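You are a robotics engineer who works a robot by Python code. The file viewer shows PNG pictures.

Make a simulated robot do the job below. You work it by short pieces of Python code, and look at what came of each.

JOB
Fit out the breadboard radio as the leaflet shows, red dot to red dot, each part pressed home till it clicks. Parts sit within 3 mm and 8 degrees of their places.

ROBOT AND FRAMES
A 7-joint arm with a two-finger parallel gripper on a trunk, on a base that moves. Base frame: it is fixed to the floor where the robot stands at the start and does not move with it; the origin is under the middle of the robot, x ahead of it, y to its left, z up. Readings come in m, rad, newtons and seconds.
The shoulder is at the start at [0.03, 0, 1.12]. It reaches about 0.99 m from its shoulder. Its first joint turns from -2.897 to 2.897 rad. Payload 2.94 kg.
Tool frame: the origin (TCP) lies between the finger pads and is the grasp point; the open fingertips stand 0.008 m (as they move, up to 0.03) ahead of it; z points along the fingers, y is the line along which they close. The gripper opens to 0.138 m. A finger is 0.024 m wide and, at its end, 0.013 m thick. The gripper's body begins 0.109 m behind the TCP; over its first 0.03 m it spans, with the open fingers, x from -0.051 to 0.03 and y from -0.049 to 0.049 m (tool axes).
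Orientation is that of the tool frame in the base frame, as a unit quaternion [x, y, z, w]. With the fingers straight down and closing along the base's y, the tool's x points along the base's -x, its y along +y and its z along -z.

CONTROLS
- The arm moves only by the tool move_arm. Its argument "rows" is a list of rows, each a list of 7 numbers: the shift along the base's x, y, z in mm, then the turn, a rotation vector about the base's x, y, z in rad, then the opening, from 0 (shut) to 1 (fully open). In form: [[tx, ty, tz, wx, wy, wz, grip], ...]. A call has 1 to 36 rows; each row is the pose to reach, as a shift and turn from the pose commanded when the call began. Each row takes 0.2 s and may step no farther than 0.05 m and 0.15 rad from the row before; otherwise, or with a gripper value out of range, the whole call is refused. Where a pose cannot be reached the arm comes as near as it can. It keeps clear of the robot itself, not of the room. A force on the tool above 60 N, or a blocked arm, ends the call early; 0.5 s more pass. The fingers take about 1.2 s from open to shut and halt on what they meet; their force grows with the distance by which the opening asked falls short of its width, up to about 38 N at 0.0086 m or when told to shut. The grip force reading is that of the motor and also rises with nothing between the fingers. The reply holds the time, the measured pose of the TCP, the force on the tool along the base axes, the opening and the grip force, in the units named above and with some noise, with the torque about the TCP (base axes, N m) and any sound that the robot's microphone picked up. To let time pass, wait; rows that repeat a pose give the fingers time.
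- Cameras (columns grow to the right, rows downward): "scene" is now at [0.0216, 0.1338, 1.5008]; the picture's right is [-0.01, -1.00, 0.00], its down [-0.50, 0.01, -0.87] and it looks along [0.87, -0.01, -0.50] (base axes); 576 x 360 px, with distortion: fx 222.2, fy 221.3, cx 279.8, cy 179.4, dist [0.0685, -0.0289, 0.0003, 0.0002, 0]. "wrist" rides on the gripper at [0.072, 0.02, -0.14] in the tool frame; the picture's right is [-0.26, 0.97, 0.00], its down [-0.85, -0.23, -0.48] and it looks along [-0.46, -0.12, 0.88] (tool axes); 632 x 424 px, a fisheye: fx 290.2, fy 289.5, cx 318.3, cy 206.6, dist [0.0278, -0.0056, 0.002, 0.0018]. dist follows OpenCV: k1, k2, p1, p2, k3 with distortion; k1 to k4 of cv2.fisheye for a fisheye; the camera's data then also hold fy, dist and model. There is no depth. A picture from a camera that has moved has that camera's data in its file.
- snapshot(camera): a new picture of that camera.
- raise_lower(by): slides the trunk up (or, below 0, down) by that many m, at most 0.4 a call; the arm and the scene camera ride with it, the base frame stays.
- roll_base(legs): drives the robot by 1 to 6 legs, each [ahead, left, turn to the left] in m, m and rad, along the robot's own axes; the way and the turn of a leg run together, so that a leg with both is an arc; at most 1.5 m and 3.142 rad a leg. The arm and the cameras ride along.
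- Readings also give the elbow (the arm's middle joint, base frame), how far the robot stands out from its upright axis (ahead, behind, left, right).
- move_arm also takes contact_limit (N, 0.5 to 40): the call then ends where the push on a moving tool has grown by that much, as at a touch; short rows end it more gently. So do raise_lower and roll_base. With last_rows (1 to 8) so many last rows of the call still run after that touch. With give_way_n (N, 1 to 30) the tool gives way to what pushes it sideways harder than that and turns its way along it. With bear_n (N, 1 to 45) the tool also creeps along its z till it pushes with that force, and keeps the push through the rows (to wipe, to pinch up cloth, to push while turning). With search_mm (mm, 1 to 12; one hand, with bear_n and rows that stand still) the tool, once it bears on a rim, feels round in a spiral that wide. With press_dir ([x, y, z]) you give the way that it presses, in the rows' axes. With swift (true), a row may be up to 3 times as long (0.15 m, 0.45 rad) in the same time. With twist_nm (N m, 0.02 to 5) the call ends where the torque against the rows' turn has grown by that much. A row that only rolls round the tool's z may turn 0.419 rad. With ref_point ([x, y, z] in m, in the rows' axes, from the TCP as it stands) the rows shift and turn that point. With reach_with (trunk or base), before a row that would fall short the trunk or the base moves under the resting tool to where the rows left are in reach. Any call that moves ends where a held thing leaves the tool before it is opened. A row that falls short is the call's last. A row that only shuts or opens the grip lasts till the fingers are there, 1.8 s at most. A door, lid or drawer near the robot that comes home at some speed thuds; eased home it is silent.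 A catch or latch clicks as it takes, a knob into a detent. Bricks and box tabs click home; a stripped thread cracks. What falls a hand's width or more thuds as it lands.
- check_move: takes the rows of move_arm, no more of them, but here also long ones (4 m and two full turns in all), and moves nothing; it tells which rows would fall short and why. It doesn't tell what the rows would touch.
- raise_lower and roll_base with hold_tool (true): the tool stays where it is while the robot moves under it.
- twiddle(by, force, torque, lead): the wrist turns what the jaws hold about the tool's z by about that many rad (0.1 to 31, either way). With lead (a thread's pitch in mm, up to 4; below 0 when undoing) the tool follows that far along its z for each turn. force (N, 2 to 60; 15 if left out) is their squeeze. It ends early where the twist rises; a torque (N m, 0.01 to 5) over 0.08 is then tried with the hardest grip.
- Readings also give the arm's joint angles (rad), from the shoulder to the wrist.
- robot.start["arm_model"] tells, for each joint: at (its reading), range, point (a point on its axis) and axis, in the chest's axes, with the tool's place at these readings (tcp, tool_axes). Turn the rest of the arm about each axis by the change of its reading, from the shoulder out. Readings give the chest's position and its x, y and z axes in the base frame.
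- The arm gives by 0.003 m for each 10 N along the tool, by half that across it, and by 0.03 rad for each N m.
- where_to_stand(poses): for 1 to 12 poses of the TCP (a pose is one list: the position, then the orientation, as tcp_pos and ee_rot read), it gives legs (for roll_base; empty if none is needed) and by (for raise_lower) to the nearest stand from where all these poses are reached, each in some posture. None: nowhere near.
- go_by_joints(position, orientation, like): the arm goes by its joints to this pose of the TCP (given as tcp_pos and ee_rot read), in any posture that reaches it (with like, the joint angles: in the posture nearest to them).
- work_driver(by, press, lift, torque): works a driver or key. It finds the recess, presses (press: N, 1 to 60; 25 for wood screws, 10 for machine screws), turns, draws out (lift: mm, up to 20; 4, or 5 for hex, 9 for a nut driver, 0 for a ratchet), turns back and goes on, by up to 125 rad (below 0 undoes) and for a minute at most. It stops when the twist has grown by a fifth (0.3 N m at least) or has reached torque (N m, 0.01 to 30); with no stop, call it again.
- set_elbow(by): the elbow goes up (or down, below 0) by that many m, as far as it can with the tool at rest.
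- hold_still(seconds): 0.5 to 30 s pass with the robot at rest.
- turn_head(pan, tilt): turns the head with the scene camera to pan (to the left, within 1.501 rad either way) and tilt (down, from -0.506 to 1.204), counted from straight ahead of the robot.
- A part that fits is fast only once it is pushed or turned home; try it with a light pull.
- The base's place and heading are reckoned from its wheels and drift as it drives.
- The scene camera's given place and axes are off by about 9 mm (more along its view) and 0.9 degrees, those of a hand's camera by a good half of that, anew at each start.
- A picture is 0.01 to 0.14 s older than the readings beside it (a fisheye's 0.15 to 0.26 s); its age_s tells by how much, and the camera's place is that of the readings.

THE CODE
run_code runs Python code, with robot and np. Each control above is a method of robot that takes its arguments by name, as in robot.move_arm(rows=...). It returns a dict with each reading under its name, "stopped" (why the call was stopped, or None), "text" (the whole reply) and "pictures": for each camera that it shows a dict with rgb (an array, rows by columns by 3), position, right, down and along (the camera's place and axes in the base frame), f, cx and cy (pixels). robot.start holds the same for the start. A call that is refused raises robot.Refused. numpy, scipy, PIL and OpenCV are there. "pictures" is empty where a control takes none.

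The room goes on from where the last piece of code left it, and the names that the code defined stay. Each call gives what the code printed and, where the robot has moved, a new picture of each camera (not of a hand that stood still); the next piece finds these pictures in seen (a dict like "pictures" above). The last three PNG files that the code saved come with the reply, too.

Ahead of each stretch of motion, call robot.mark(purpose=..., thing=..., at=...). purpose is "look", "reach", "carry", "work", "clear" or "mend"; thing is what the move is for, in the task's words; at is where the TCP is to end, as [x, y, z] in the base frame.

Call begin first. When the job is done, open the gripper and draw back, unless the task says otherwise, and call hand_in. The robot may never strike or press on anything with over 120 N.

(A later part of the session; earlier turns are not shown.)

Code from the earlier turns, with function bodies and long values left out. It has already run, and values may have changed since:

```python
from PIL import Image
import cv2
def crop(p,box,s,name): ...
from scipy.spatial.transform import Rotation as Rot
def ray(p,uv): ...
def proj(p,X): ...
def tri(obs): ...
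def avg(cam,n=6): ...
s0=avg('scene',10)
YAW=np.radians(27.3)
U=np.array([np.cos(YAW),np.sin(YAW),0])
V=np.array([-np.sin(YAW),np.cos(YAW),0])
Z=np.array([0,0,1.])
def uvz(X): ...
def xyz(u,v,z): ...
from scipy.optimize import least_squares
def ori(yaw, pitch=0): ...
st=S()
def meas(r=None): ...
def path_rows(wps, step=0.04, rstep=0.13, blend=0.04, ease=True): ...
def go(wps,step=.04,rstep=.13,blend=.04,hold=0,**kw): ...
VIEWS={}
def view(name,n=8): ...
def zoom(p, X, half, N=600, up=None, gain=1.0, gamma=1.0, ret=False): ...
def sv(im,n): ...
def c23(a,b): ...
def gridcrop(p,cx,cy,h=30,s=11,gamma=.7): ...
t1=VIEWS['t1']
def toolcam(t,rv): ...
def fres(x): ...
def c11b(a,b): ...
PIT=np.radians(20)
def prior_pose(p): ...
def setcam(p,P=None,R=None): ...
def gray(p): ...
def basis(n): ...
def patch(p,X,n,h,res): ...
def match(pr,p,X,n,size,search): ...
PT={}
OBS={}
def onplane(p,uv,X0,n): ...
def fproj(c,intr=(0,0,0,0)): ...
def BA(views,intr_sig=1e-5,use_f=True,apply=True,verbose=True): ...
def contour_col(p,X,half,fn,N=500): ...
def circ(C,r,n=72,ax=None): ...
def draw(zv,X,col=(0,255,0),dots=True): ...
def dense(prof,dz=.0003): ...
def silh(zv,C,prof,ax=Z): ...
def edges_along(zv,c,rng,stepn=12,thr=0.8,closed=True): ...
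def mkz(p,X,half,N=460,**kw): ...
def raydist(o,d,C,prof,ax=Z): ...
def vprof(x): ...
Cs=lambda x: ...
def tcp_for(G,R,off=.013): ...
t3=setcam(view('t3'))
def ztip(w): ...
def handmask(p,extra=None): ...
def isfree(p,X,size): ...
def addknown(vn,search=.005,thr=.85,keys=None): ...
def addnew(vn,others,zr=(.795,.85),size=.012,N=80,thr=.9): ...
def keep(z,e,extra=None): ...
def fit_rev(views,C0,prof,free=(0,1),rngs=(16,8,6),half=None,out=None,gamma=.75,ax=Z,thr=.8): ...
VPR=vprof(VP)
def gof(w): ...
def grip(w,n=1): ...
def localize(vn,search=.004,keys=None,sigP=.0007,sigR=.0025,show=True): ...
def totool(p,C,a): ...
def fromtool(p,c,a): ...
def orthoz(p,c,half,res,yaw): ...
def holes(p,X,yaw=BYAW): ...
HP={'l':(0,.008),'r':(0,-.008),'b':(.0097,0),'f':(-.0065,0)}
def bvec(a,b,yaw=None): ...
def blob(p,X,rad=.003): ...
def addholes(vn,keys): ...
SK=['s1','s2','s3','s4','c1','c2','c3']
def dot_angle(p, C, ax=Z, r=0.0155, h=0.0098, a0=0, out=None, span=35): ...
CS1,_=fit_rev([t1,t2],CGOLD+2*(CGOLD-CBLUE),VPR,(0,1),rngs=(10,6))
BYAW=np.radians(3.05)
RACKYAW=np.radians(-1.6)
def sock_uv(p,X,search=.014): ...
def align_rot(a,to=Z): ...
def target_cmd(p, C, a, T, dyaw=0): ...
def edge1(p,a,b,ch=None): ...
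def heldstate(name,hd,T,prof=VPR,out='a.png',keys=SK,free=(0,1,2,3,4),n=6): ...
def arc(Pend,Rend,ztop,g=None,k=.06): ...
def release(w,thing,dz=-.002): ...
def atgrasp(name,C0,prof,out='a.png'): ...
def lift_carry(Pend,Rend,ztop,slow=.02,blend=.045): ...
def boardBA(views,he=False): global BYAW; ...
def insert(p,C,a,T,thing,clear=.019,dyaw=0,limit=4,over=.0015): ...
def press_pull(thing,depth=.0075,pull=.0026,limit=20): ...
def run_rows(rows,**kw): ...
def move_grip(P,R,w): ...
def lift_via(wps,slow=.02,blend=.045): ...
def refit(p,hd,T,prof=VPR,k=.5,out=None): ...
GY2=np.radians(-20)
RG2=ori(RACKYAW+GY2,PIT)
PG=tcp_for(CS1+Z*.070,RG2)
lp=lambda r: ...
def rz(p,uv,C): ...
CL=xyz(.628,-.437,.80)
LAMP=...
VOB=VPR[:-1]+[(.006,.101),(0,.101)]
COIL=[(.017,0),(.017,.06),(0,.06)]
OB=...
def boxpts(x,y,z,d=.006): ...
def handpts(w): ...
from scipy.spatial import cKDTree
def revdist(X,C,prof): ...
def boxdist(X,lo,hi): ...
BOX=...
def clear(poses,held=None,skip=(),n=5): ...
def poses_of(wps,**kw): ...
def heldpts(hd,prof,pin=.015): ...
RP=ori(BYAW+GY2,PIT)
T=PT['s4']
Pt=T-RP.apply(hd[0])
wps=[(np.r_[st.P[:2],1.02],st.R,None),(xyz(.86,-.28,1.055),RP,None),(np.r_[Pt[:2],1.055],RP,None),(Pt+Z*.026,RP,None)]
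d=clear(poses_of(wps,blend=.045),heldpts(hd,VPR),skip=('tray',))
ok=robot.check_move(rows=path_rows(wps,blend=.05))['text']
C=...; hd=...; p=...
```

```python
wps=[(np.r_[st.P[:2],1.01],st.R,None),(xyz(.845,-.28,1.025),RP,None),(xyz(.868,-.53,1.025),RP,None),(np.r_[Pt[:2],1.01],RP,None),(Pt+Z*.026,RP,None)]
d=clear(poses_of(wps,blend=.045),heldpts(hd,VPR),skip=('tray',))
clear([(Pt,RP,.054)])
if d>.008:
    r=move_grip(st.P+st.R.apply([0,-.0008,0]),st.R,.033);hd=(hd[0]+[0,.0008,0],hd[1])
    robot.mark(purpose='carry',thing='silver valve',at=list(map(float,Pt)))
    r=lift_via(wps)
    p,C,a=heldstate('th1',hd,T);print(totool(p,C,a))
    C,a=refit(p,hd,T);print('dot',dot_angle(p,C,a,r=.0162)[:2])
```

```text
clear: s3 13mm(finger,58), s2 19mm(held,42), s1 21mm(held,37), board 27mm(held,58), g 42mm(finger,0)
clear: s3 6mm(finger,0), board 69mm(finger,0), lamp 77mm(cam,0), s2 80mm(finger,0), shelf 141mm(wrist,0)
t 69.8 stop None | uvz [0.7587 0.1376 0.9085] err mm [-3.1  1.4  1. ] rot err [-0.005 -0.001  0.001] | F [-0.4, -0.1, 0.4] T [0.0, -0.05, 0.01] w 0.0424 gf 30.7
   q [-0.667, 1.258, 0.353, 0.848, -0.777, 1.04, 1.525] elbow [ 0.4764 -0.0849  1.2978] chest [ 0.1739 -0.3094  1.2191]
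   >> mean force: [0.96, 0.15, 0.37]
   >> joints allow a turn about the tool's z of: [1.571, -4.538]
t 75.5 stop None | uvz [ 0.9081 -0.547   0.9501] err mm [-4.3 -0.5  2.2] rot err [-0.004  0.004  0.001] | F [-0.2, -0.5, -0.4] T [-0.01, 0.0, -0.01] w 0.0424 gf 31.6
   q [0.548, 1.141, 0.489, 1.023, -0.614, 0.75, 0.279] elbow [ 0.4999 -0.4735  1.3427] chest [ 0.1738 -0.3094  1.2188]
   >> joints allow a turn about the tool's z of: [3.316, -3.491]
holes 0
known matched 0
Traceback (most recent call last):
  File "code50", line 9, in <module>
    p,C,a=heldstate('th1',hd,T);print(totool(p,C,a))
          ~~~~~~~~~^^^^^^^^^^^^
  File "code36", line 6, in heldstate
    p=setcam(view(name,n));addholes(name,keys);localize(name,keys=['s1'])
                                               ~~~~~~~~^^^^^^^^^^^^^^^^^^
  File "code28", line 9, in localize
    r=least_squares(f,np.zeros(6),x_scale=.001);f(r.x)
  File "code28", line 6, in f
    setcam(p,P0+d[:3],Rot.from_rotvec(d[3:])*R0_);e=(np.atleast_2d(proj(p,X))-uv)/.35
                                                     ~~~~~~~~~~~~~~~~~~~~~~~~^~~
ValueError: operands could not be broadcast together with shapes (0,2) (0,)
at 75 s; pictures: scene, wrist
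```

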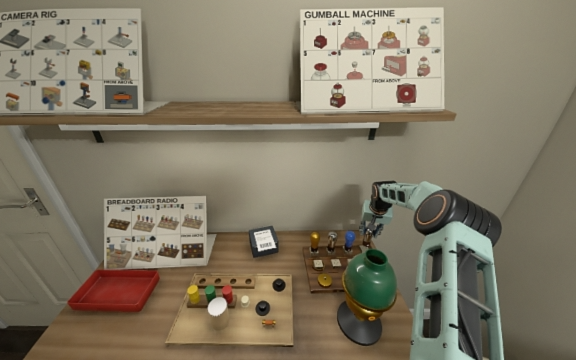

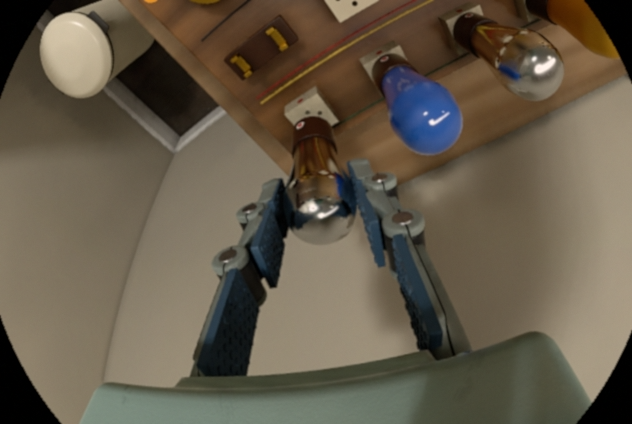

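```python
def fit_square(p,X,hs=.0169,sides='flrb',out=None):
    res=.0001;d=np.zeros(2)
    from scipy.ndimage import gaussian_filter1d as gf
    for rng in(.004,.0015):
        rows=[]
        for s,n in dict(f=(-1,0),b=(1,0),l=(0,1),r=(0,-1)).items():
            if s not in sides: continue
            n=np.array(n,float);t=n[::-1]
            for a in np.linspace(-.015,.015,21):
                o=np.arange(-rng-.002,rng+.002,res);q=d+n*hs+t*a+o[:,None]*n
                uv=proj(p,X+q[:,:1]*bvec(1,0)+q[:,1:]*bvec(0,1)).astype(np.float32)
                if uv.min()<1: continue
                v=cv2.remap(p['rgbf'][...,1],uv[None,:,0],uv[None,:,1],cv2.INTER_CUBIC)[0];g=-gf(v,3,order=1);j=20+g[20:-20].argmax()
                if 20<j<len(o)-21 and v[j-14]>85 and v[j-14]-v[j+14]>12: rows.append((*n,o[j]+d@n,g[j]))
        A=np.array(rows);r=least_squares(lambda x:(A[:,:2]@x-A[:,2])/.0002,d,loss='cauchy',x_scale=.001);d=r.x
    print('square off mm',d*1000,'n',len(A),'med',np.median(abs(r.fun))*.2)
    return X+bvec(*d)
p=VIEWS['th1']
print(uvz(fit_square(VIEWS['sh1'],PT['c2'])-PT['c2']),uvz(fit_square(VIEWS['sh1'],PT['s2'])-PT['s2']))
T=fit_square(p,PT['s4']);fit_square(p,PT['c3']);fit_square(p,PT['s3'])
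im=np.clip(orthoz(p,T,.03,.0001,YAW+BYAW)*1.5,0,255).astype(np.uint8).copy();cv2.rectangle(im,(131,131),(469,469),(0,255,0));
for o in HP.values(): cv2.circle(im,(int(300-o[1]*1e4),int(300-o[0]*1e4)),16,(0,255,0))
sv(im,'b.png')
C,a=refit(p,hd,T,out='a.png');print('dot',dot_angle(p,C,a,r=.0162)[:2])
fit_rev([p],C,VPR,(0,1,2,3,4),ax=a)
```

```text
square off mm [ 0.1023 -0.0626] n 84 med 0.1013619544151389
square off mm [0.2053 0.    ] n 5 med 0.10000000000000586
[ 0.0001 -0.0001  0.    ] [0.0002 0.     0.    ]
square off mm [0.528  0.9834] n 57 med 0.20279162709742132
square off mm [0.592  0.9682] n 27 med 0.019214186651687958
square off mm [0.5888 0.7391] n 35 med 0.15526933663946932
fit [ 0.9168 -0.5483  0.8648] tilt deg [1.19 0.32] med mm 0.19 n 79
axis [ 0.0073 -0.0091  0.9999] off mm [-1.6253 -0.0086 26.9047]
dot (np.float64(6.387165429773052), np.float64(0.008180465206212137))
fit [ 0.9165 -0.5481  0.8657] tilt deg [ 0.38 -0.45] med mm 0.16 n 78
at 75 s; pictures: b.png, a.png
```

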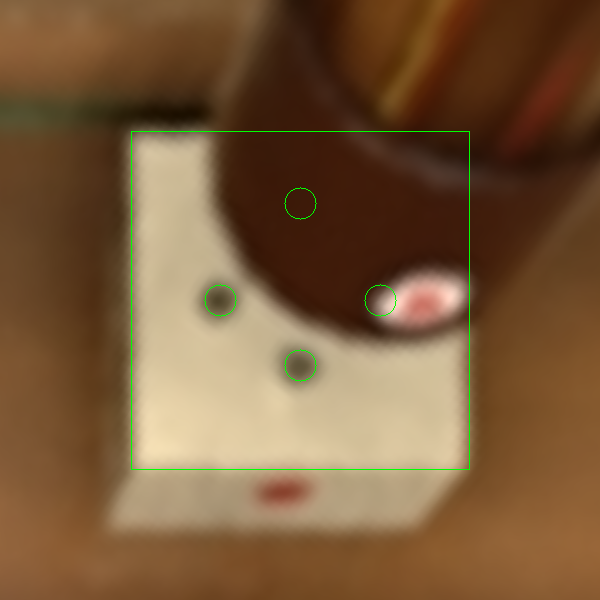

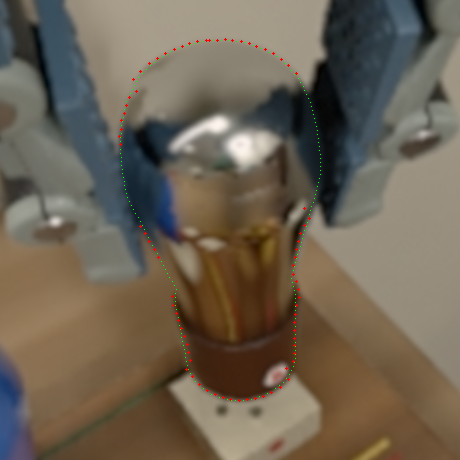

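```python
def dot2(p,C,ax=Z,r=.0162,h=.0102,a0=0,rad=.0042):
    f=-(U-ax*(U@ax));f/=np.linalg.norm(f);l=np.cross(ax,f)
    X=C+r*(np.cos(np.radians(a0))*f+np.sin(np.radians(a0))*l)+h*ax
    zv=zoom(p,X,.012,400,ret=True,up=ax,gain=1.4)
    for an in (-10,0,10):
        A=np.radians(a0+an);n=np.cos(A)*f+np.sin(A)*l;draw(zv,[C+r*n+h*ax],(0,255,0))
    n=(X-C-h*ax)/r;t=np.cross(ax,n);b=np.linspace(0,6.28,40)
    draw(zv,X+rad*(np.cos(b)[:,None]*t+np.sin(b)[:,None]*ax),(0,255,255));draw(zv,circ(C,r-.001,200,ax),(0,255,0))
    return zv['rgb']
sv(np.hstack([dot2(VIEWS['tg0'],xyz(.7659,.1352,.8253),a0=-1.6),dot2(p,C,a,a0=3.07),dot2(p,PT['s3']+bvec(.0006,.0008),a0=3.07)]),'a.png')
```

```text
at 75 s; pictures: a.png
```

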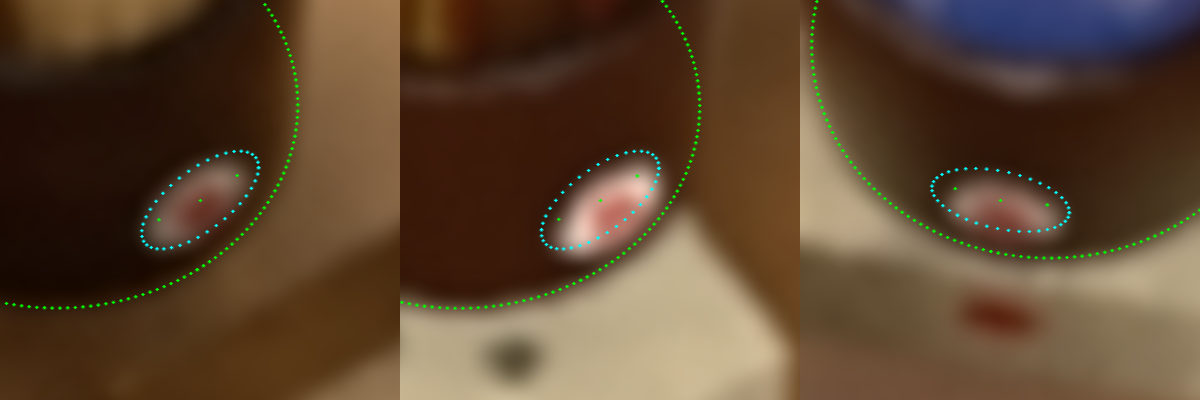

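```python
hd=totool(p,C,a)
if insert(p,C,a,T,'silver valve',dyaw=np.radians(-.5)): press_pull('silver valve')
p=setcam(view('th2',6));T2=fit_square(p,PT['s4'],sides='fl');C,a=fit_rev([p],T2,VPR,(0,1,3,4),out='a.png');print(uvz(C-T2)*1000)
```

```text
t 78.5 stop stopped in row 11: the force on the tool changed by as much as was asked; the commanded pose now lies on the row's line, as far along as the tool got | uvz [ 0.9123 -0.5468  0.9226] err mm [-1.  -1.1 -0. ] rot err [-0.007  0.008  0.   ] | F [0.4, -0.8, -0.6] T [0.0, -0.02, -0.02] w 0.0424 gf 31.3
   q [0.539, 1.192, 0.492, 1.007, -0.67, 0.717, 0.323] elbow [ 0.5063 -0.4757  1.3244] chest [ 0.174  -0.3095  1.2191]
   >> joints allow a turn about the tool's z of: [3.316, -3.491]
   >> heard: snap
   >> stopped in row 11: the force on the tool changed by as much as was asked; the commanded pose now lies on the row's line, as far along as the tool got
height over seat mm 1.7
t 80.4 stop None | uvz [ 0.9122 -0.5468  0.9225] err mm [-1.1 -1.1  9.1] rot err [-0.004 -0.    -0.001] | F [0.7, -0.2, 11.9] T [0.0, -0.02, -0.04] w 0.0424 gf 30.7
   q [0.538, 1.194, 0.489, 1.009, -0.67, 0.707, 0.325] elbow [ 0.507  -0.4726  1.3246] chest [ 0.1726 -0.3073  1.2202]
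   >> joints allow a turn about the tool's z of: [3.316, -3.491]
NO CLICK
square off mm [-0.6594  0.8327] n 9 med 0.06143221944746177
fit [ 0.9185 -0.5482  0.8379] tilt deg [-0.57 -1.21] med mm 0.18 n 74
[1.2085 0.2873 0.    ]
at 80 s; pictures: scene, wrist, a.png
```

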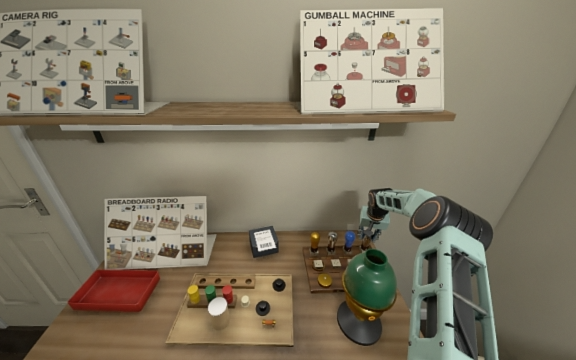

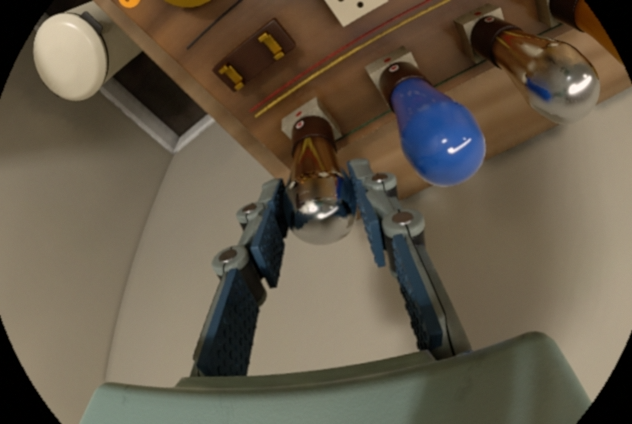

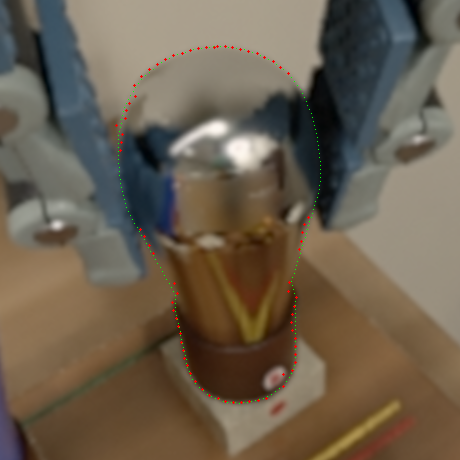

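```python
z=meas()[0][2]
r=go([(np.r_[st.P[:2],z+.002],None,None)],step=.003,hold=2);print('rose',meas()[0][2]-z)
def cprof(x): return [(x[0],0),(x[0],x[1]),(0,x[1])]
vsC=[VIEWS[k] for k in('t1','sg0','tg0')]
CC={}
for k,a,b,c in[('y',c23(881,308),(235,35),(231,94)),('g',c23(726,339),(193,139),(162,158)),('r',c23(579,375),(171,208),(119.5,202)),('can',c23(565,216),(85,169),(53,157))]:
    X,e=tri(list(zip(vsC,(a,b,c))));print(k,uvz(X),e);CC[k]=X
sv(np.vstack([np.hstack([zoom(VIEWS[v],CC[k]-Z*.03,.04,340,up=Z,gamma=.65) for v in('t1','gg0','sg0','tg0')]) for k in'ygr']),'a.png')
s6=avg('scene',16);crop(s6,(180,270,250,320),20,'b.png')
```

```text
t 81.9 stop None | uvz [ 0.9123 -0.5468  0.9226] err mm [-1.  -1.1 -1.9] rot err [-0.007  0.006  0.   ] | F [1.3, -2.2, -4.3] T [-0.04, -0.02, -0.05] w 0.0424 gf 31.1
   q [0.538, 1.19, 0.489, 1.007, -0.665, 0.717, 0.321] elbow [ 0.5083 -0.4743  1.3236] chest [ 0.1734 -0.3104  1.2202]
   >> mean force: [1.72, -1.77, -3.87]
   >> joints allow a turn about the tool's z of: [3.316, -3.491]
rose 9.999999999998899e-05
y [0.6911 0.1377 0.8821] [array([-0.1, -0. ]), array([ 0.1, -0.5]), array([-0.1,  0.3])]
g [0.6899 0.0772 0.8819] [array([0. , 0.9]), array([-0.1, -0.8]), array([-0.8, -0.4])]
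r [0.6884 0.0176 0.882 ] [array([0.1, 0.4]), array([ 0.4, -0.8]), array([-0.9,  0.2])]
can [0.6297 0.0351 0.8919] [array([0.9, 3.3]), array([-0.4,  4.3]), array([-1.8, -6.7])]
at 82 s; pictures: scene, wrist, a.png, b.png
```

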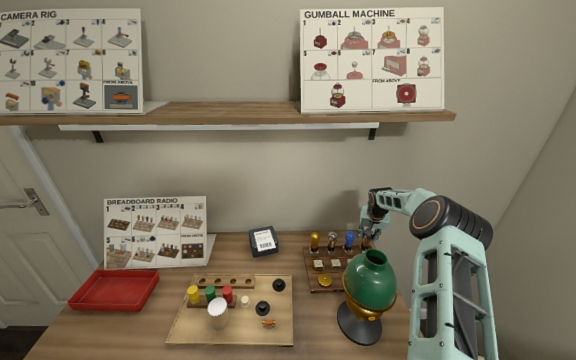

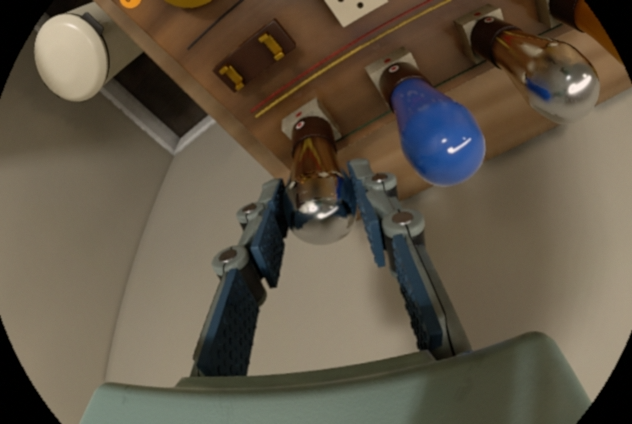

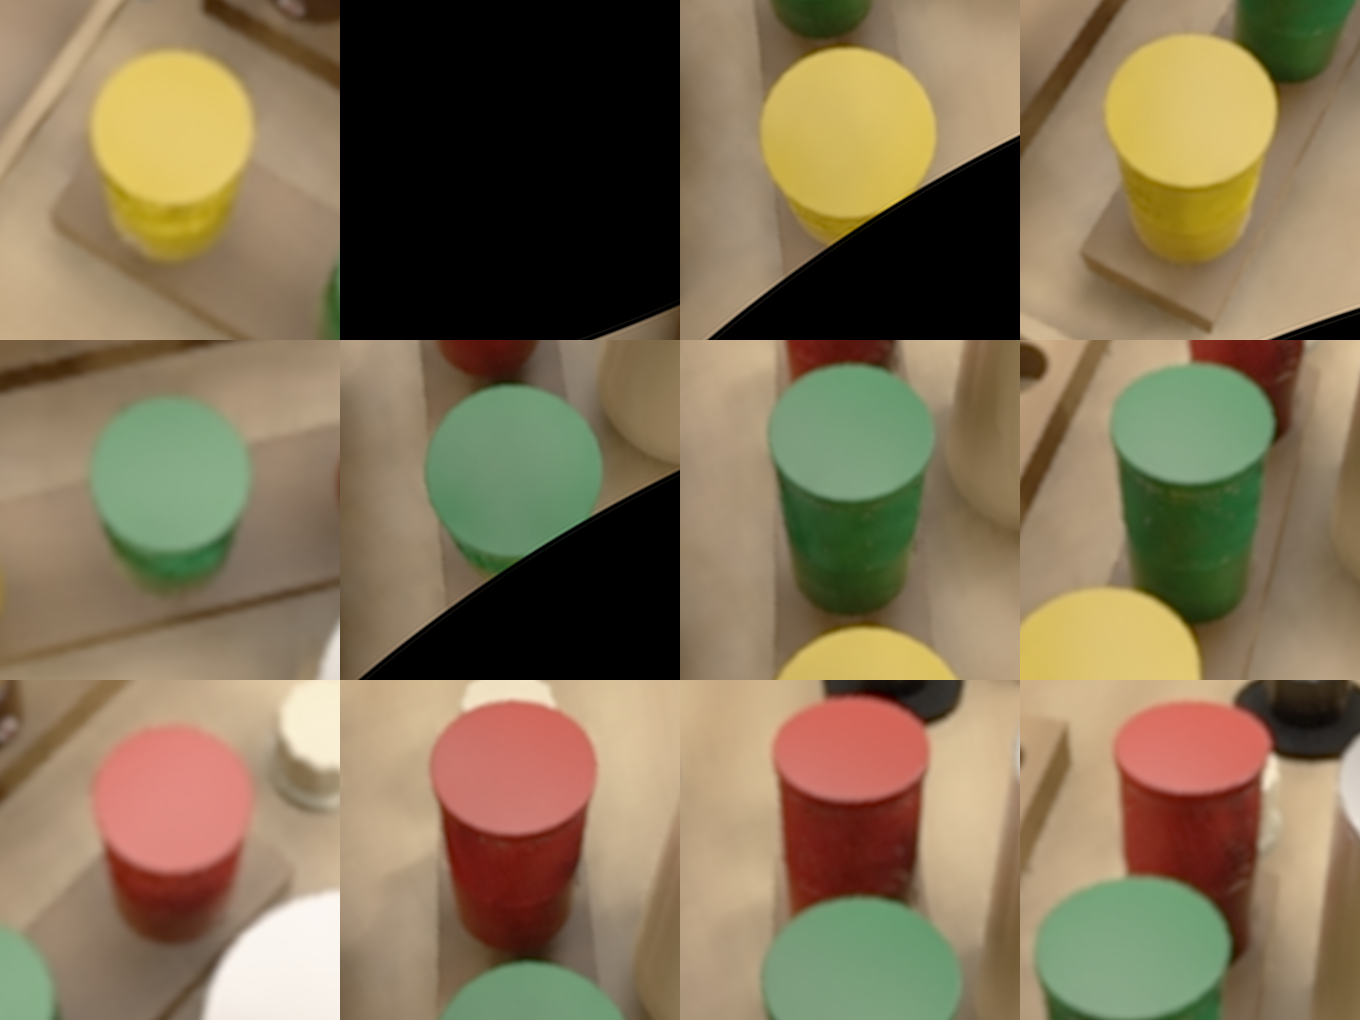

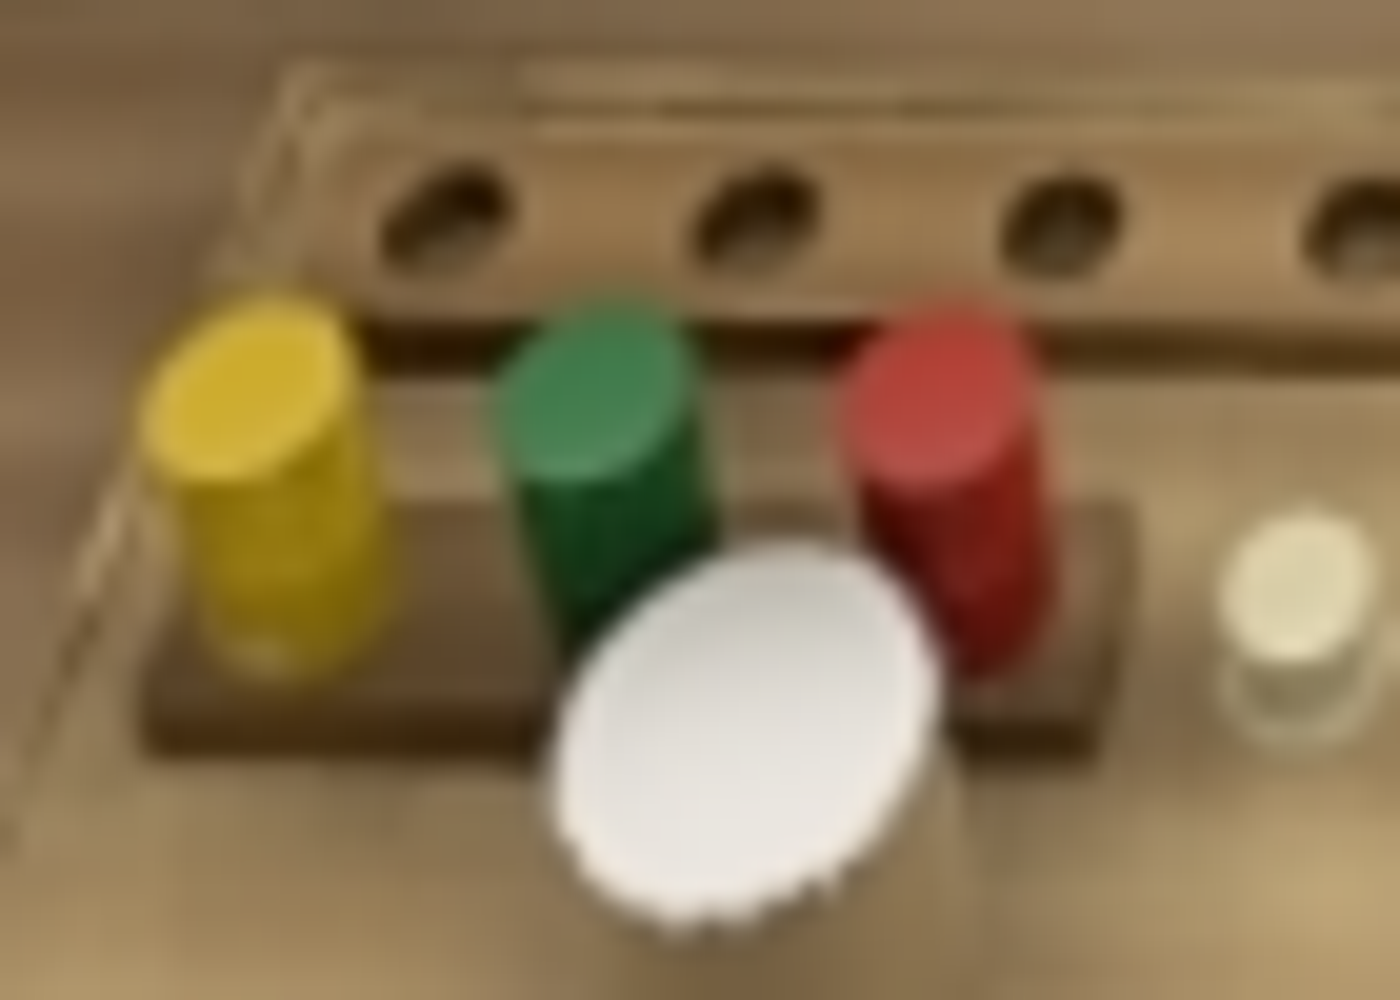

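```python
def fit_shape(items,x0,proff,rngs=(16,8,6),out=None,half=None,priors=None,gamma=.7,thr=.8):
    # items: list of (view, function x->C)
    x=np.array(x0,float);pr=np.array(proff(x));H=pr[:,1].max();half=half or pr[:,0].max()+H*.35+.008
    zs=[mkz(p,f(x)+Z*H*.55,half,350,gamma=gamma,up=Z) for p,f in items]
    for rng in rngs:
        E=[keep(z,edges_along(z,silh(z,f(x),proff(x)),rng,6,thr)) for z,(p,f) in zip(zs,items)];Ds=[ray(z,e) for z,e in zip(zs,E)]
        g=lambda x:np.concatenate([raydist(z['position'],D,f(x),proff(x))/.0002 for z,D,(p,f) in zip(zs,Ds,items)]+([priors(x)] if priors else []))
        r=least_squares(g,x,loss='cauchy',x_scale=.001);x=r.x
    print(x,'med',np.median(abs(r.fun))*.2)
    if out:
        for z,e,(p,f) in zip(zs,E,items):
            for q in silh(z,f(x),proff(x))[::4]: z['rgb'][int(q[1]),int(q[0])]=(0,255,255)
            for q in e: cv2.circle(z['rgb'],(int(q[0]),int(q[1])),1,(255,0,255),-1)
        ims=[z['rgb'] for z in zs];ims+=[0*ims[0]]*(-len(ims)%4)
        sv(np.vstack([np.hstack(ims[i:i+4]) for i in range(0,len(ims),4)]),out)
    return x
W=VIEWS
cpf=lambda x:[(x[7],0),(x[7],x[9]-.002),(x[8],x[9]-.00199),(x[8],x[9]),(0,x[9]+1e-5)]
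fy=lambda x:xyz(x[0],x[1],x[6]);fg=lambda x:xyz(x[2],x[3],x[6]);fr=lambda x:xyz(x[4],x[5],x[6])
x=fit_shape([(W['t1'],fy),(W['tg0'],fy),(W['t1'],fg),(W['sg0'],fg),(W['tg0'],fg),(W['t1'],fr),(W['gg0'],fr),(W['sg0'],fr)],[.6911,.1377,.6899,.0772,.6884,.0176,.825,.0155,.017,.057],cpf,out='a.png',rngs=(10,6,4))
CY,CG,CR=fy(x),fg(x),fr(x);CPR=cpf(x)
kp=lambda x:[(x[3],0),(x[3],x[4]),(0,x[4]+1e-5)]
fc=lambda x:xyz(*x[:3])
x=fit_shape([(W[k],fc) for k in('t1','gg0','sg0','tg0')],[.625,.036,.808,.029,.088],kp,out='b.png',rngs=(20,10,6,4),thr=.4)
CCAN=fc(x);CANP=kp(x)
```

```text
[0.6913 0.1374 0.6899 0.0774 0.6881 0.0171 0.8266 0.0158 0.0169 0.0568] med 0.2193003426408432
[0.6273 0.0345 0.8128 0.0289 0.0803] med 0.28149650556354155
at 82 s; pictures: a.png, b.png
```

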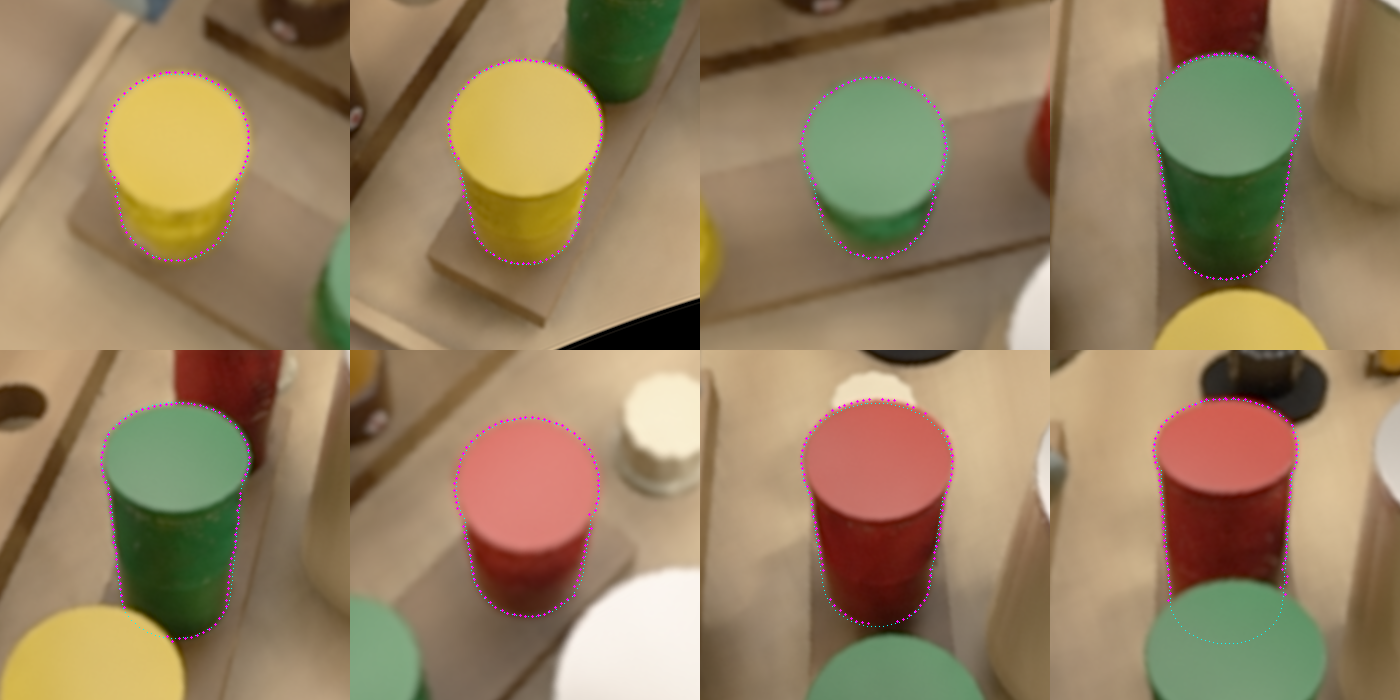

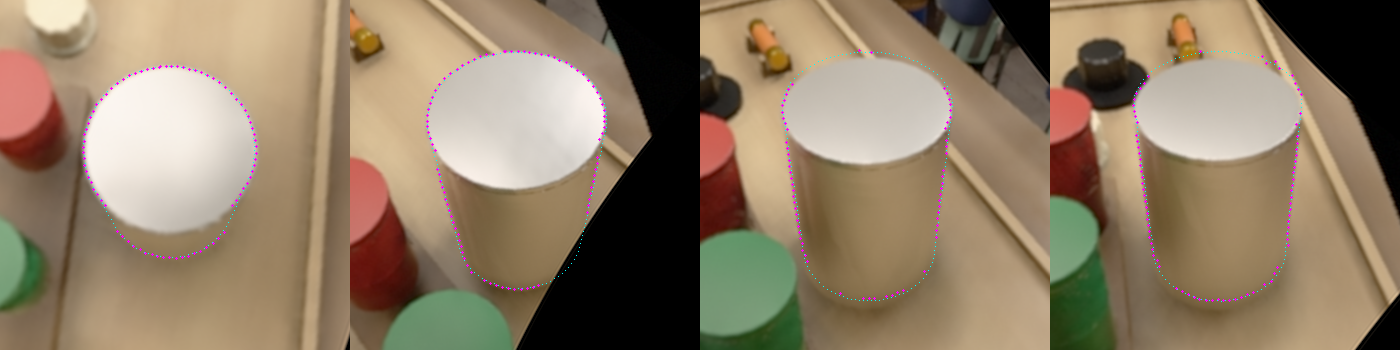

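```python
OB['s4']=(PT['s4'],VOB);COIL=[(.017,0),(.017,.057),(0,.057)]
OB['y']=(CY,COIL);OB['g']=(CG,COIL);OB['r']=(CR,COIL);OB['can']=(CCAN,[(.029,0),(.029,.08),(0,.08)])
SH=xyz(.2037,-.309,1.22)
def reachd(P,R): return np.linalg.norm(P+R.apply([0,0,-.272])-SH)
import io,contextlib
def quiet(f,*a,**k):
    b=io.StringIO()
    with contextlib.redirect_stdout(b): v=f(*a,**k)
    return v,b.getvalue().strip()
def search(name,Cp,T,h,w,yaws,pits,off=.013):
    for pit in pits:
        for yw in yaws:
            Ra=ori(RACKYAW+np.radians(yw),np.radians(pit));Rb=ori(BYAW+np.radians(yw),np.radians(pit))
            Pa=tcp_for(Cp+Z*h,Ra,off);Pb=tcp_for(T+Z*h,Rb,off)
            a=quiet(clear,[(Pa+Z*z,Ra,w) for z in(0,.02,.05)],skip=(name,'tray','board'),n=2)[1];b=quiet(clear,[(Pb+Z*z,Rb,w) for z in(0,.02,.05,.08)],skip=(name,'tray','board'),n=3)[1]
            print(pit,yw,'%.3f %.3f'%(reachd(Pa,Ra),reachd(Pb,Rb)),a[6:],'|',b[6:])
search('y',CY,PT['c3'],.042,.046,(0,-20,-35,-50),(10,15,20))
```

```text
10 0 0.631 0.615  g 3mm(finger,0), can 47mm(finger,0) |  lamp 8mm(cam,0), s3 40mm(finger,2), s2 48mm(finger,2)
10 -20 0.645 0.612  g 4mm(finger,0), can 47mm(finger,0) |  lamp 16mm(cam,0), s3 34mm(finger,2), s2 40mm(finger,0)
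10 -35 0.657 0.615  g 7mm(finger,0), can 49mm(finger,0) |  s3 26mm(finger,2), lamp 34mm(cam,0), s2 38mm(finger,0)
10 -50 0.670 0.621  g 15mm(finger,0), can 49mm(finger,0) |  s3 18mm(finger,2), s2 39mm(finger,0), lamp 62mm(cam,0)
15 0 0.615 0.593  g 3mm(finger,0), can 46mm(finger,0) |  lamp -7mm(cam,0), s3 39mm(finger,2), s2 47mm(finger,2)
15 -20 0.637 0.589  g 4mm(finger,1), can 47mm(finger,0) |  lamp 2mm(cam,0), s3 33mm(finger,2), s2 41mm(finger,0)
15 -35 0.656 0.593  g 6mm(finger,1), can 49mm(finger,0) |  s3 25mm(finger,2), lamp 25mm(cam,0), s2 38mm(finger,0)
15 -50 0.675 0.602  g 13mm(finger,1), can 50mm(finger,0) |  s3 17mm(finger,2), s2 39mm(finger,0), lamp 57mm(body,0)
20 0 0.601 0.571  g 4mm(finger,0), can 45mm(finger,0) |  lamp -23mm(cam,0), s3 39mm(finger,2), s2 46mm(finger,2)
20 -20 0.630 0.566  g 4mm(finger,0), can 47mm(finger,0) |  lamp -12mm(cam,0), s3 32mm(finger,2), s2 42mm(finger,0)
20 -35 0.655 0.571  g 5mm(finger,0), can 49mm(finger,0) |  lamp 18mm(cam,0), s3 24mm(finger,2), s2 39mm(finger,0)
20 -50 0.680 0.584  g 12mm(finger,0), can 51mm(finger,0) |  s3 16mm(finger,2), s2 39mm(finger,0), lamp 46mm(body,0)
at 82 s; pictures: none, as the robot has not moved
```

```python
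GYc=np.radians(-45);PITc=np.radians(10);RGc=ori(RACKYAW+GYc,PITc)
BIAS=xyz(-.0016,.0014,.0014)
PG=tcp_for(CY+Z*.049,RGc)-BIAS
g_=st.g;st.g=gof(.051)
wps=[(np.r_[st.P[:2],1.005],st.R,st.g),(xyz(.87,-.3,1.005),None,None),(np.r_[PG[:2],.975],RGc,gof(.047)),(PG,RGc,None)]
d=clear(poses_of(wps,blend=.04),skip=('tray','s4','y'));st.g=g_
if d>.005:
    r=release(.051,'silver valve',dz=-.0015)
    robot.mark(purpose='reach',thing='yellow coil',at=list(map(float,PG)))
    r=go(wps,blend=.04)
    p,C=atgrasp('yg0',CY,CPR)
```

```text
clear: g 10mm(finger,58), s3 10mm(finger,0), s2 35mm(finger,12), s1 36mm(finger,17), can 48mm(finger,58)
t 82.8 stop None | uvz [ 0.9131 -0.5462  0.9223] err mm [-0.3 -0.5 -0.7] rot err [-0.007  0.006  0.   ] | F [0.4, -0.2, 0.2] T [-0.06, -0.03, 0.0] w 0.0504 gf 0.2
   q [0.536, 1.19, 0.489, 1.009, -0.665, 0.717, 0.321] elbow [ 0.5085 -0.474   1.3286] chest [ 0.1731 -0.31    1.2202]
   >> mean force: [-0.14, 0.0, -0.16]
   >> joints allow a turn about the tool's z of: [3.316, -3.491]
t 87.9 stop None | uvz [0.6911 0.1404 0.8853] err mm [-0.3  2.7 -1.7] rot err [-0.002  0.008  0.002] | F [0.0, -0.1, 0.7] T [-0.04, -0.02, 0.0] w 0.0474 gf 0.0
   q [-0.684, 1.243, 0.319, 0.908, -0.538, 1.084, 1.869] elbow [ 0.4718 -0.0798  1.304 ] chest [ 0.1733 -0.3089  1.2197]
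   >> joints allow a turn about the tool's z of: [1.222, -5.061]
known matched 18
yg0 n 18 d [-0.      0.      0.0008 -0.0006 -0.0018 -0.0008] res 0.12 pose-cmd [ 0.0005  0.0016 -0.0002]
fit [0.6908 0.137  0.8266] tilt deg [0. 0.] med mm 0.31 n 98
in tool (array([ 0.0092, -0.002 ,  0.0596]), array([-0.1683, -0.0051, -0.9857]))
at 88 s; pictures: scene, wrist, a.png
```

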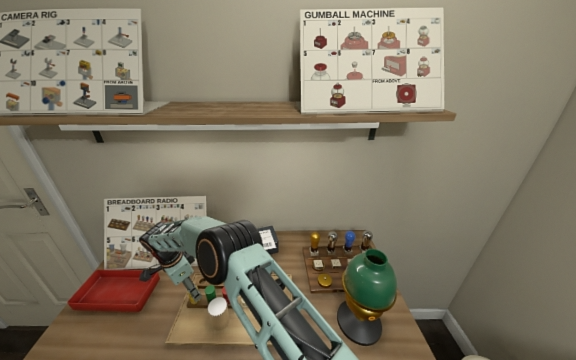

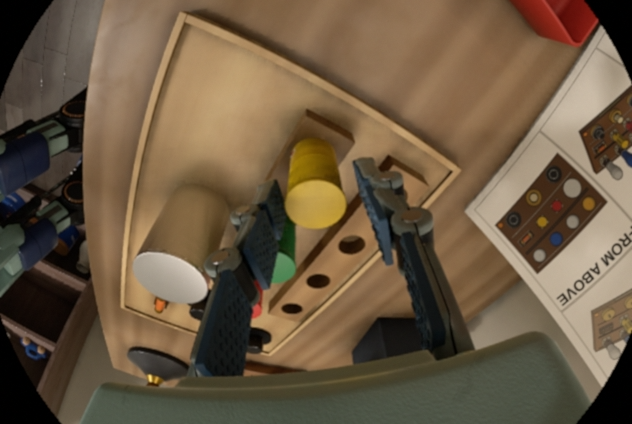

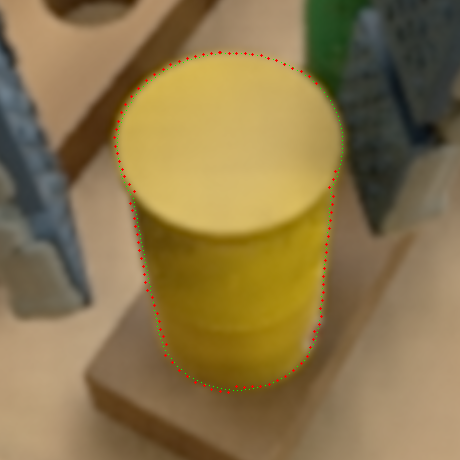

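```python
def dot3(p,C,ax=Z,a0=-1.6,r=.0165,h=.0085,rad=.004):
    f=-(U-ax*(U@ax));f/=np.linalg.norm(f);l=np.cross(ax,f)
    n=np.cos(np.radians(a0))*f+np.sin(np.radians(a0))*l;X=C+r*n+h*ax
    zv=zoom(p,X,.014,340,ret=True,up=ax)
    im=zv['rgb'].astype(float);lo=np.percentile(im,1,axis=(0,1));hi=np.percentile(im,99.8,axis=(0,1));zv['rgb']=np.clip((im-lo*.7)/(hi-lo*.7)*255,0,255).astype(np.uint8)
    t=np.cross(ax,n);b=np.linspace(0,6.28,16)
    draw(zv,X+rad*(np.cos(b)[:,None]*t+np.sin(b)[:,None]*ax),(0,0,255))
    return zv['rgb']
sv(np.vstack([np.hstack([dot3(p,C),dot3(t1,CY),dot3(W['tg0'],CY),dot3(t1,CG)]),np.hstack([dot3(W['sg0'],CG),dot3(W['tg0'],CG),dot3(t1,CR),dot3(W['gg0'],CR)])]),'a.png')
```

```text
at 88 s; pictures: a.png
```

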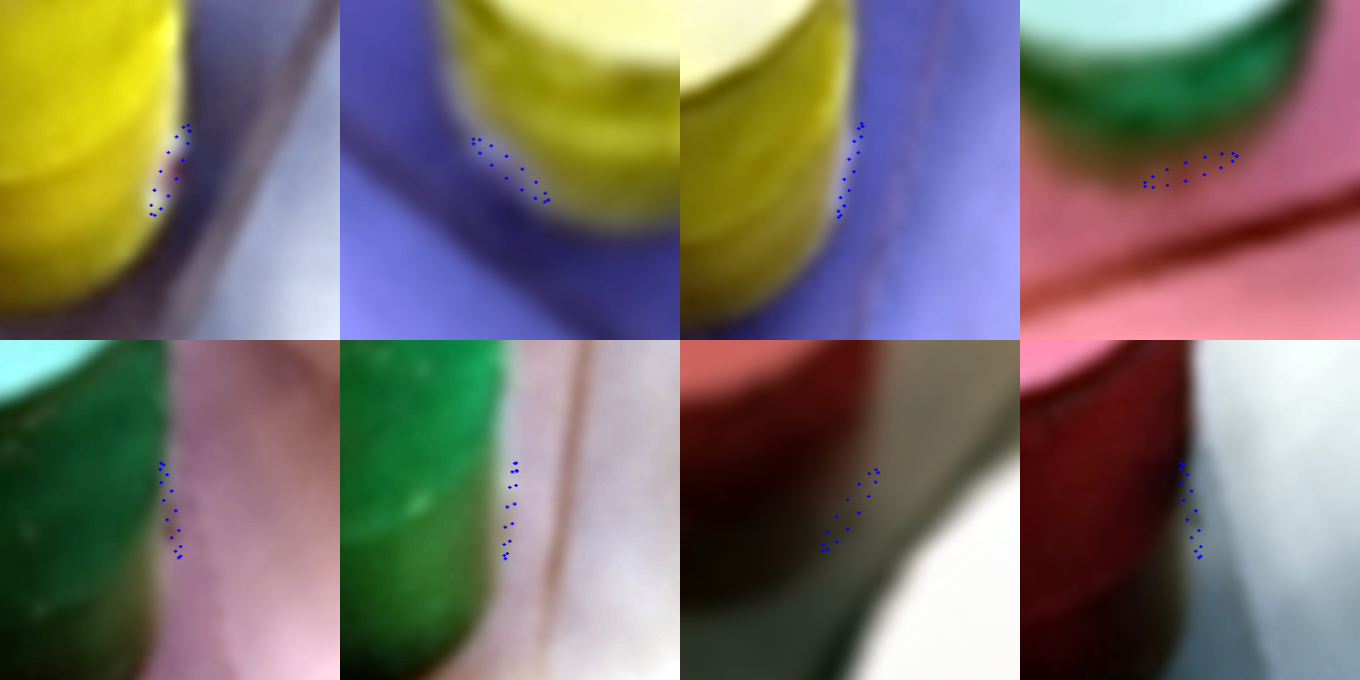

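```python
def pick(p,C,prof,w,name,hgt):
    c,a=totool(p,C,Z);dy=c[1]+a[1]*hgt
    D=p['pose'][1]*Rot.from_rotvec([-a[1]/a[2]*1.0,0,0])*p['pose'][1].inv() if abs(a[1])>.004 else Rot.identity()
    r=move_grip(st.P+st.R.apply([0,dy,0]),D*st.R,w) if abs(dy)>.0006 else grip(w)
    q=setcam(view(name,6));localize(name);C,a=fit_rev([q],C,prof,(0,1),out='b.png');hd=totool(q,C,a);print('held',hd);return hd
def hover(name,hd,key,prof):
    p=setcam(view(name,8));addholes(name,[k for k in SK if k not in OB])
    if any(name in o for o in OBS.values()): localize(name,keys=['s1'])
    T=fit_square(p,PT[key]);C,a=refit(p,hd,T,prof,out='a.png')
    C2,a2=fit_rev([p],C,prof,(0,1,2,3,4),ax=a,rngs=(6,6));print('free fit shift mm',uvz(C2-C)*1000)
    return p,C,a,T
hd=pick(p,C,CPR,.024,'yg1',.049)
RP=ori(BYAW+GYc,PITc);T=PT['c3'];Pt=T-RP.apply(hd[0])-BIAS
wps=[(np.r_[st.P[:2],.995],st.R,None),(xyz(.828,-.25,.99),RP,None),(np.r_[Pt[:2],.975],RP,None),(Pt+Z*.026,RP,None)]
d=clear(poses_of(wps,blend=.04),heldpts(hd,CPR),skip=('tray','y'))
if d>.008:
    robot.mark(purpose='carry',thing='yellow coil',at=list(map(float,Pt)))
    r=lift_via(wps,blend=.04)
    p,C,a,T=hover('yh1',hd,'c3',CPR)
```

```text
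t 89.0 stop None | uvz [0.6903 0.1376 0.886 ] err mm [ 0.6  1.5 -1. ] rot err [-0.002  0.003  0.001] | F [-0.3, 0.5, -0.3] T [0.02, 0.02, -0.04] w 0.0327 gf 31.0
   q [-0.684, 1.223, 0.314, 0.946, -0.543, 1.059, 1.885] elbow [ 0.4693 -0.0836  1.3115] chest [ 0.1735 -0.3088  1.2197]
   >> mean force: [-0.2, 0.16, 0.4]
   >> joints allow a turn about the tool's z of: [1.571, -5.061]
known matched 17
yg1 n 17 d [-0.      0.      0.0003  0.0009 -0.0003 -0.0001] res 0.1 pose-cmd [-0.0003  0.0011 -0.0004]
fit [0.6908 0.1355 0.8266] tilt deg [0. 0.] med mm 0.3 n 55
held (array([ 0.0081, -0.0004,  0.0595]), array([-0.1725,  0.0029, -0.985 ]))
clear: g 13mm(finger,0), s3 23mm(finger,50), board 26mm(held,52), s2 35mm(finger,44), s1 37mm(held,38)
t 94.1 stop None | uvz [ 0.8418 -0.4737  0.9232] err mm [-0.   0.   0.7] rot err [-0.001  0.007 -0.005] | F [0.6, 0.3, 0.0] T [0.01, 0.0, 0.02] w 0.0327 gf 31.0
   q [0.419, 1.044, 0.37, 1.232, -0.557, 0.819, 0.848] elbow [ 0.5077 -0.4339  1.3735] chest [ 0.1734 -0.3088  1.2198]
   >> joints allow a turn about the tool's z of: [2.967, -4.014]
holes 4
known matched 0
yh1 n 4 d [-0.0005 -0.0012 -0.0002 -0.0015  0.0004  0.0009] res 0.07 pose-cmd [-0.0012 -0.0008  0.0002]
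square off mm [0.3633 0.1862] n 50 med 0.08049981599073011
fit [ 0.8413 -0.4757  0.8628] tilt deg [0.54 0.33] med mm 0.14 n 53
axis [ 0.0106 -0.0038  0.9999] off mm [-0.7581 -1.7195 24.8297]
fit [ 0.8399 -0.4738  0.8694] tilt deg [-3.38 -2.8 ] med mm 0.1 n 51
free fit shift mm [-1.3831  1.9275  6.6753]
at 94 s; pictures: scene, wrist, b.png, a.png
```

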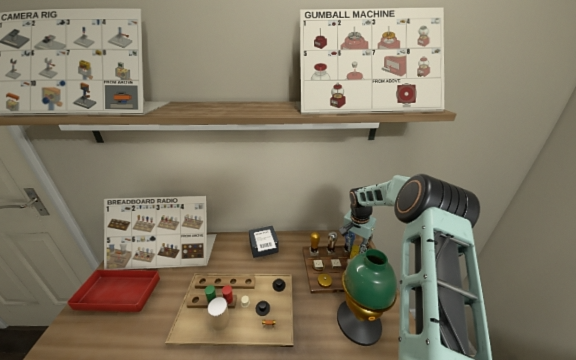

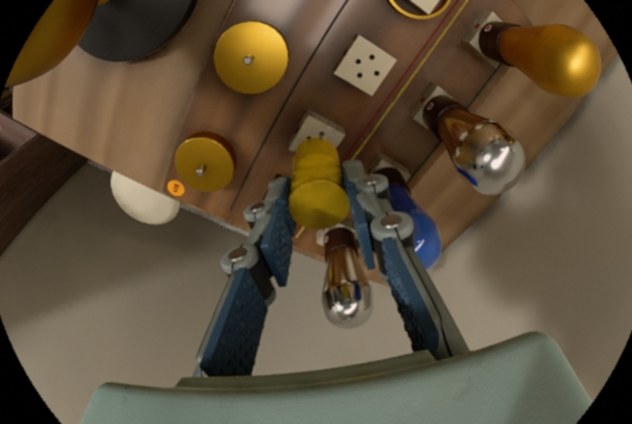

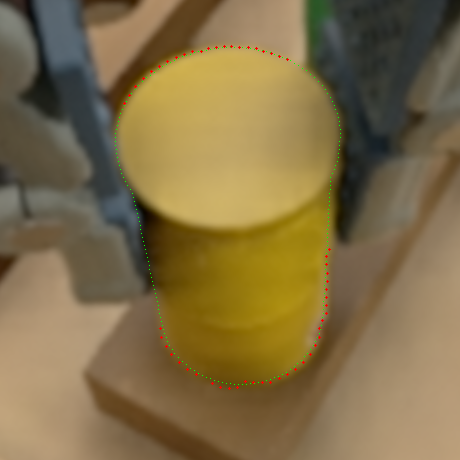

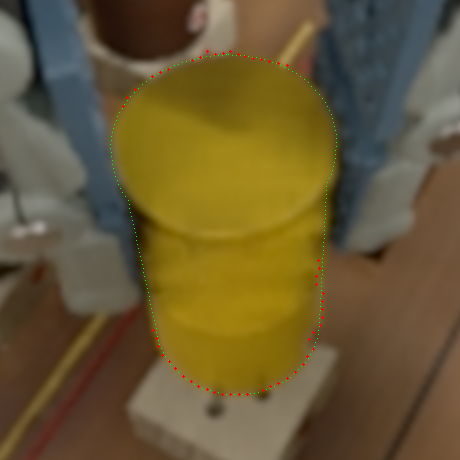

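```python
def press_pull(thing,depth=.0075,pull=.0024,limit=20):
    robot.mark(purpose='work',thing=thing,at=list(map(float,st.Pt)))
    if 'snap' not in st.last['text']:
        r=go([(np.r_[st.P[:2],st.Pt[2]-depth],None,None)],step=.0012,contact_limit=limit)
        if 'heard' not in r['text']: print('NO CLICK');return False
    z=meas()[0][2]
    r=go([(np.r_[st.P[:2],z+pull],None,None)],step=.003,hold=2)
    print('pull',r['mean force'],'rose mm',(meas()[0][2]-z)*1000);return True
hd=totool(p,C,a)
if insert(p,C,a,T,'yellow coil'): press_pull('yellow coil')
p,C,a,T=hover('yh2',hd,'c3',CPR)
```

```text
t 96.7 stop stopped in row 10: the force on the tool changed by as much as was asked; the commanded pose now lies on the row's line, as far along as the tool got | uvz [ 0.8408 -0.4721  0.899 ] err mm [-1.1 -0.3  0. ] rot err [-0.002  0.004 -0.002] | F [0.2, -0.3, 1.1] T [-0.07, 0.06, -0.02] w 0.0327 gf 30.7
   q [0.401, 1.075, 0.344, 1.243, -0.571, 0.763, 0.866] elbow [ 0.5136 -0.4308  1.3624] chest [ 0.1735 -0.3089  1.2198]
   >> joints allow a turn about the tool's z of: [2.967, -4.189]
   >> heard: snap
   >> stopped in row 10: the force on the tool changed by as much as was asked; the commanded pose now lies on the row's line, as far along as the tool got
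height over seat mm 1.3
t 97.4 stop None | uvz [ 0.8408 -0.4721  0.899 ] err mm [-1.1 -0.3 -2.4] rot err [-0.002  0.004 -0.   ] | F [4.2, -0.3, -5.0] T [-0.1, -0.05, 0.0] w 0.0327 gf 31.2
   q [0.401, 1.072, 0.344, 1.248, -0.571, 0.759, 0.867] elbow [ 0.5118 -0.4305  1.3657] chest [ 0.1747 -0.3091  1.2194]
   >> mean force: [4.06, -0.62, -4.96]
   >> joints allow a turn about the tool's z of: [2.967, -4.189]
pull [4.06, -0.62, -4.96] rose mm 0.0
holes 4
known matched 0
yh2 n 4 d [-0.0007 -0.0008 -0.0003 -0.0008  0.0005  0.0008] res 0.08 pose-cmd [-0.0015 -0.0008 -0.002 ]
square off mm [ 0.3092 -0.3032] n 10 med 0.1054599645627218
fit [ 0.8412 -0.4741  0.8394] tilt deg [0.41 0.7 ] med mm 0.13 n 58
axis [ 0.0043 -0.0006  1.    ] off mm [-0.7882  0.4186  1.4688]
fit [ 0.841  -0.4736  0.841 ] tilt deg [-0.95 -0.58] med mm 0.13 n 57
free fit shift mm [-0.2219  0.461   1.6138]
at 97 s; pictures: scene, wrist, a.png
```

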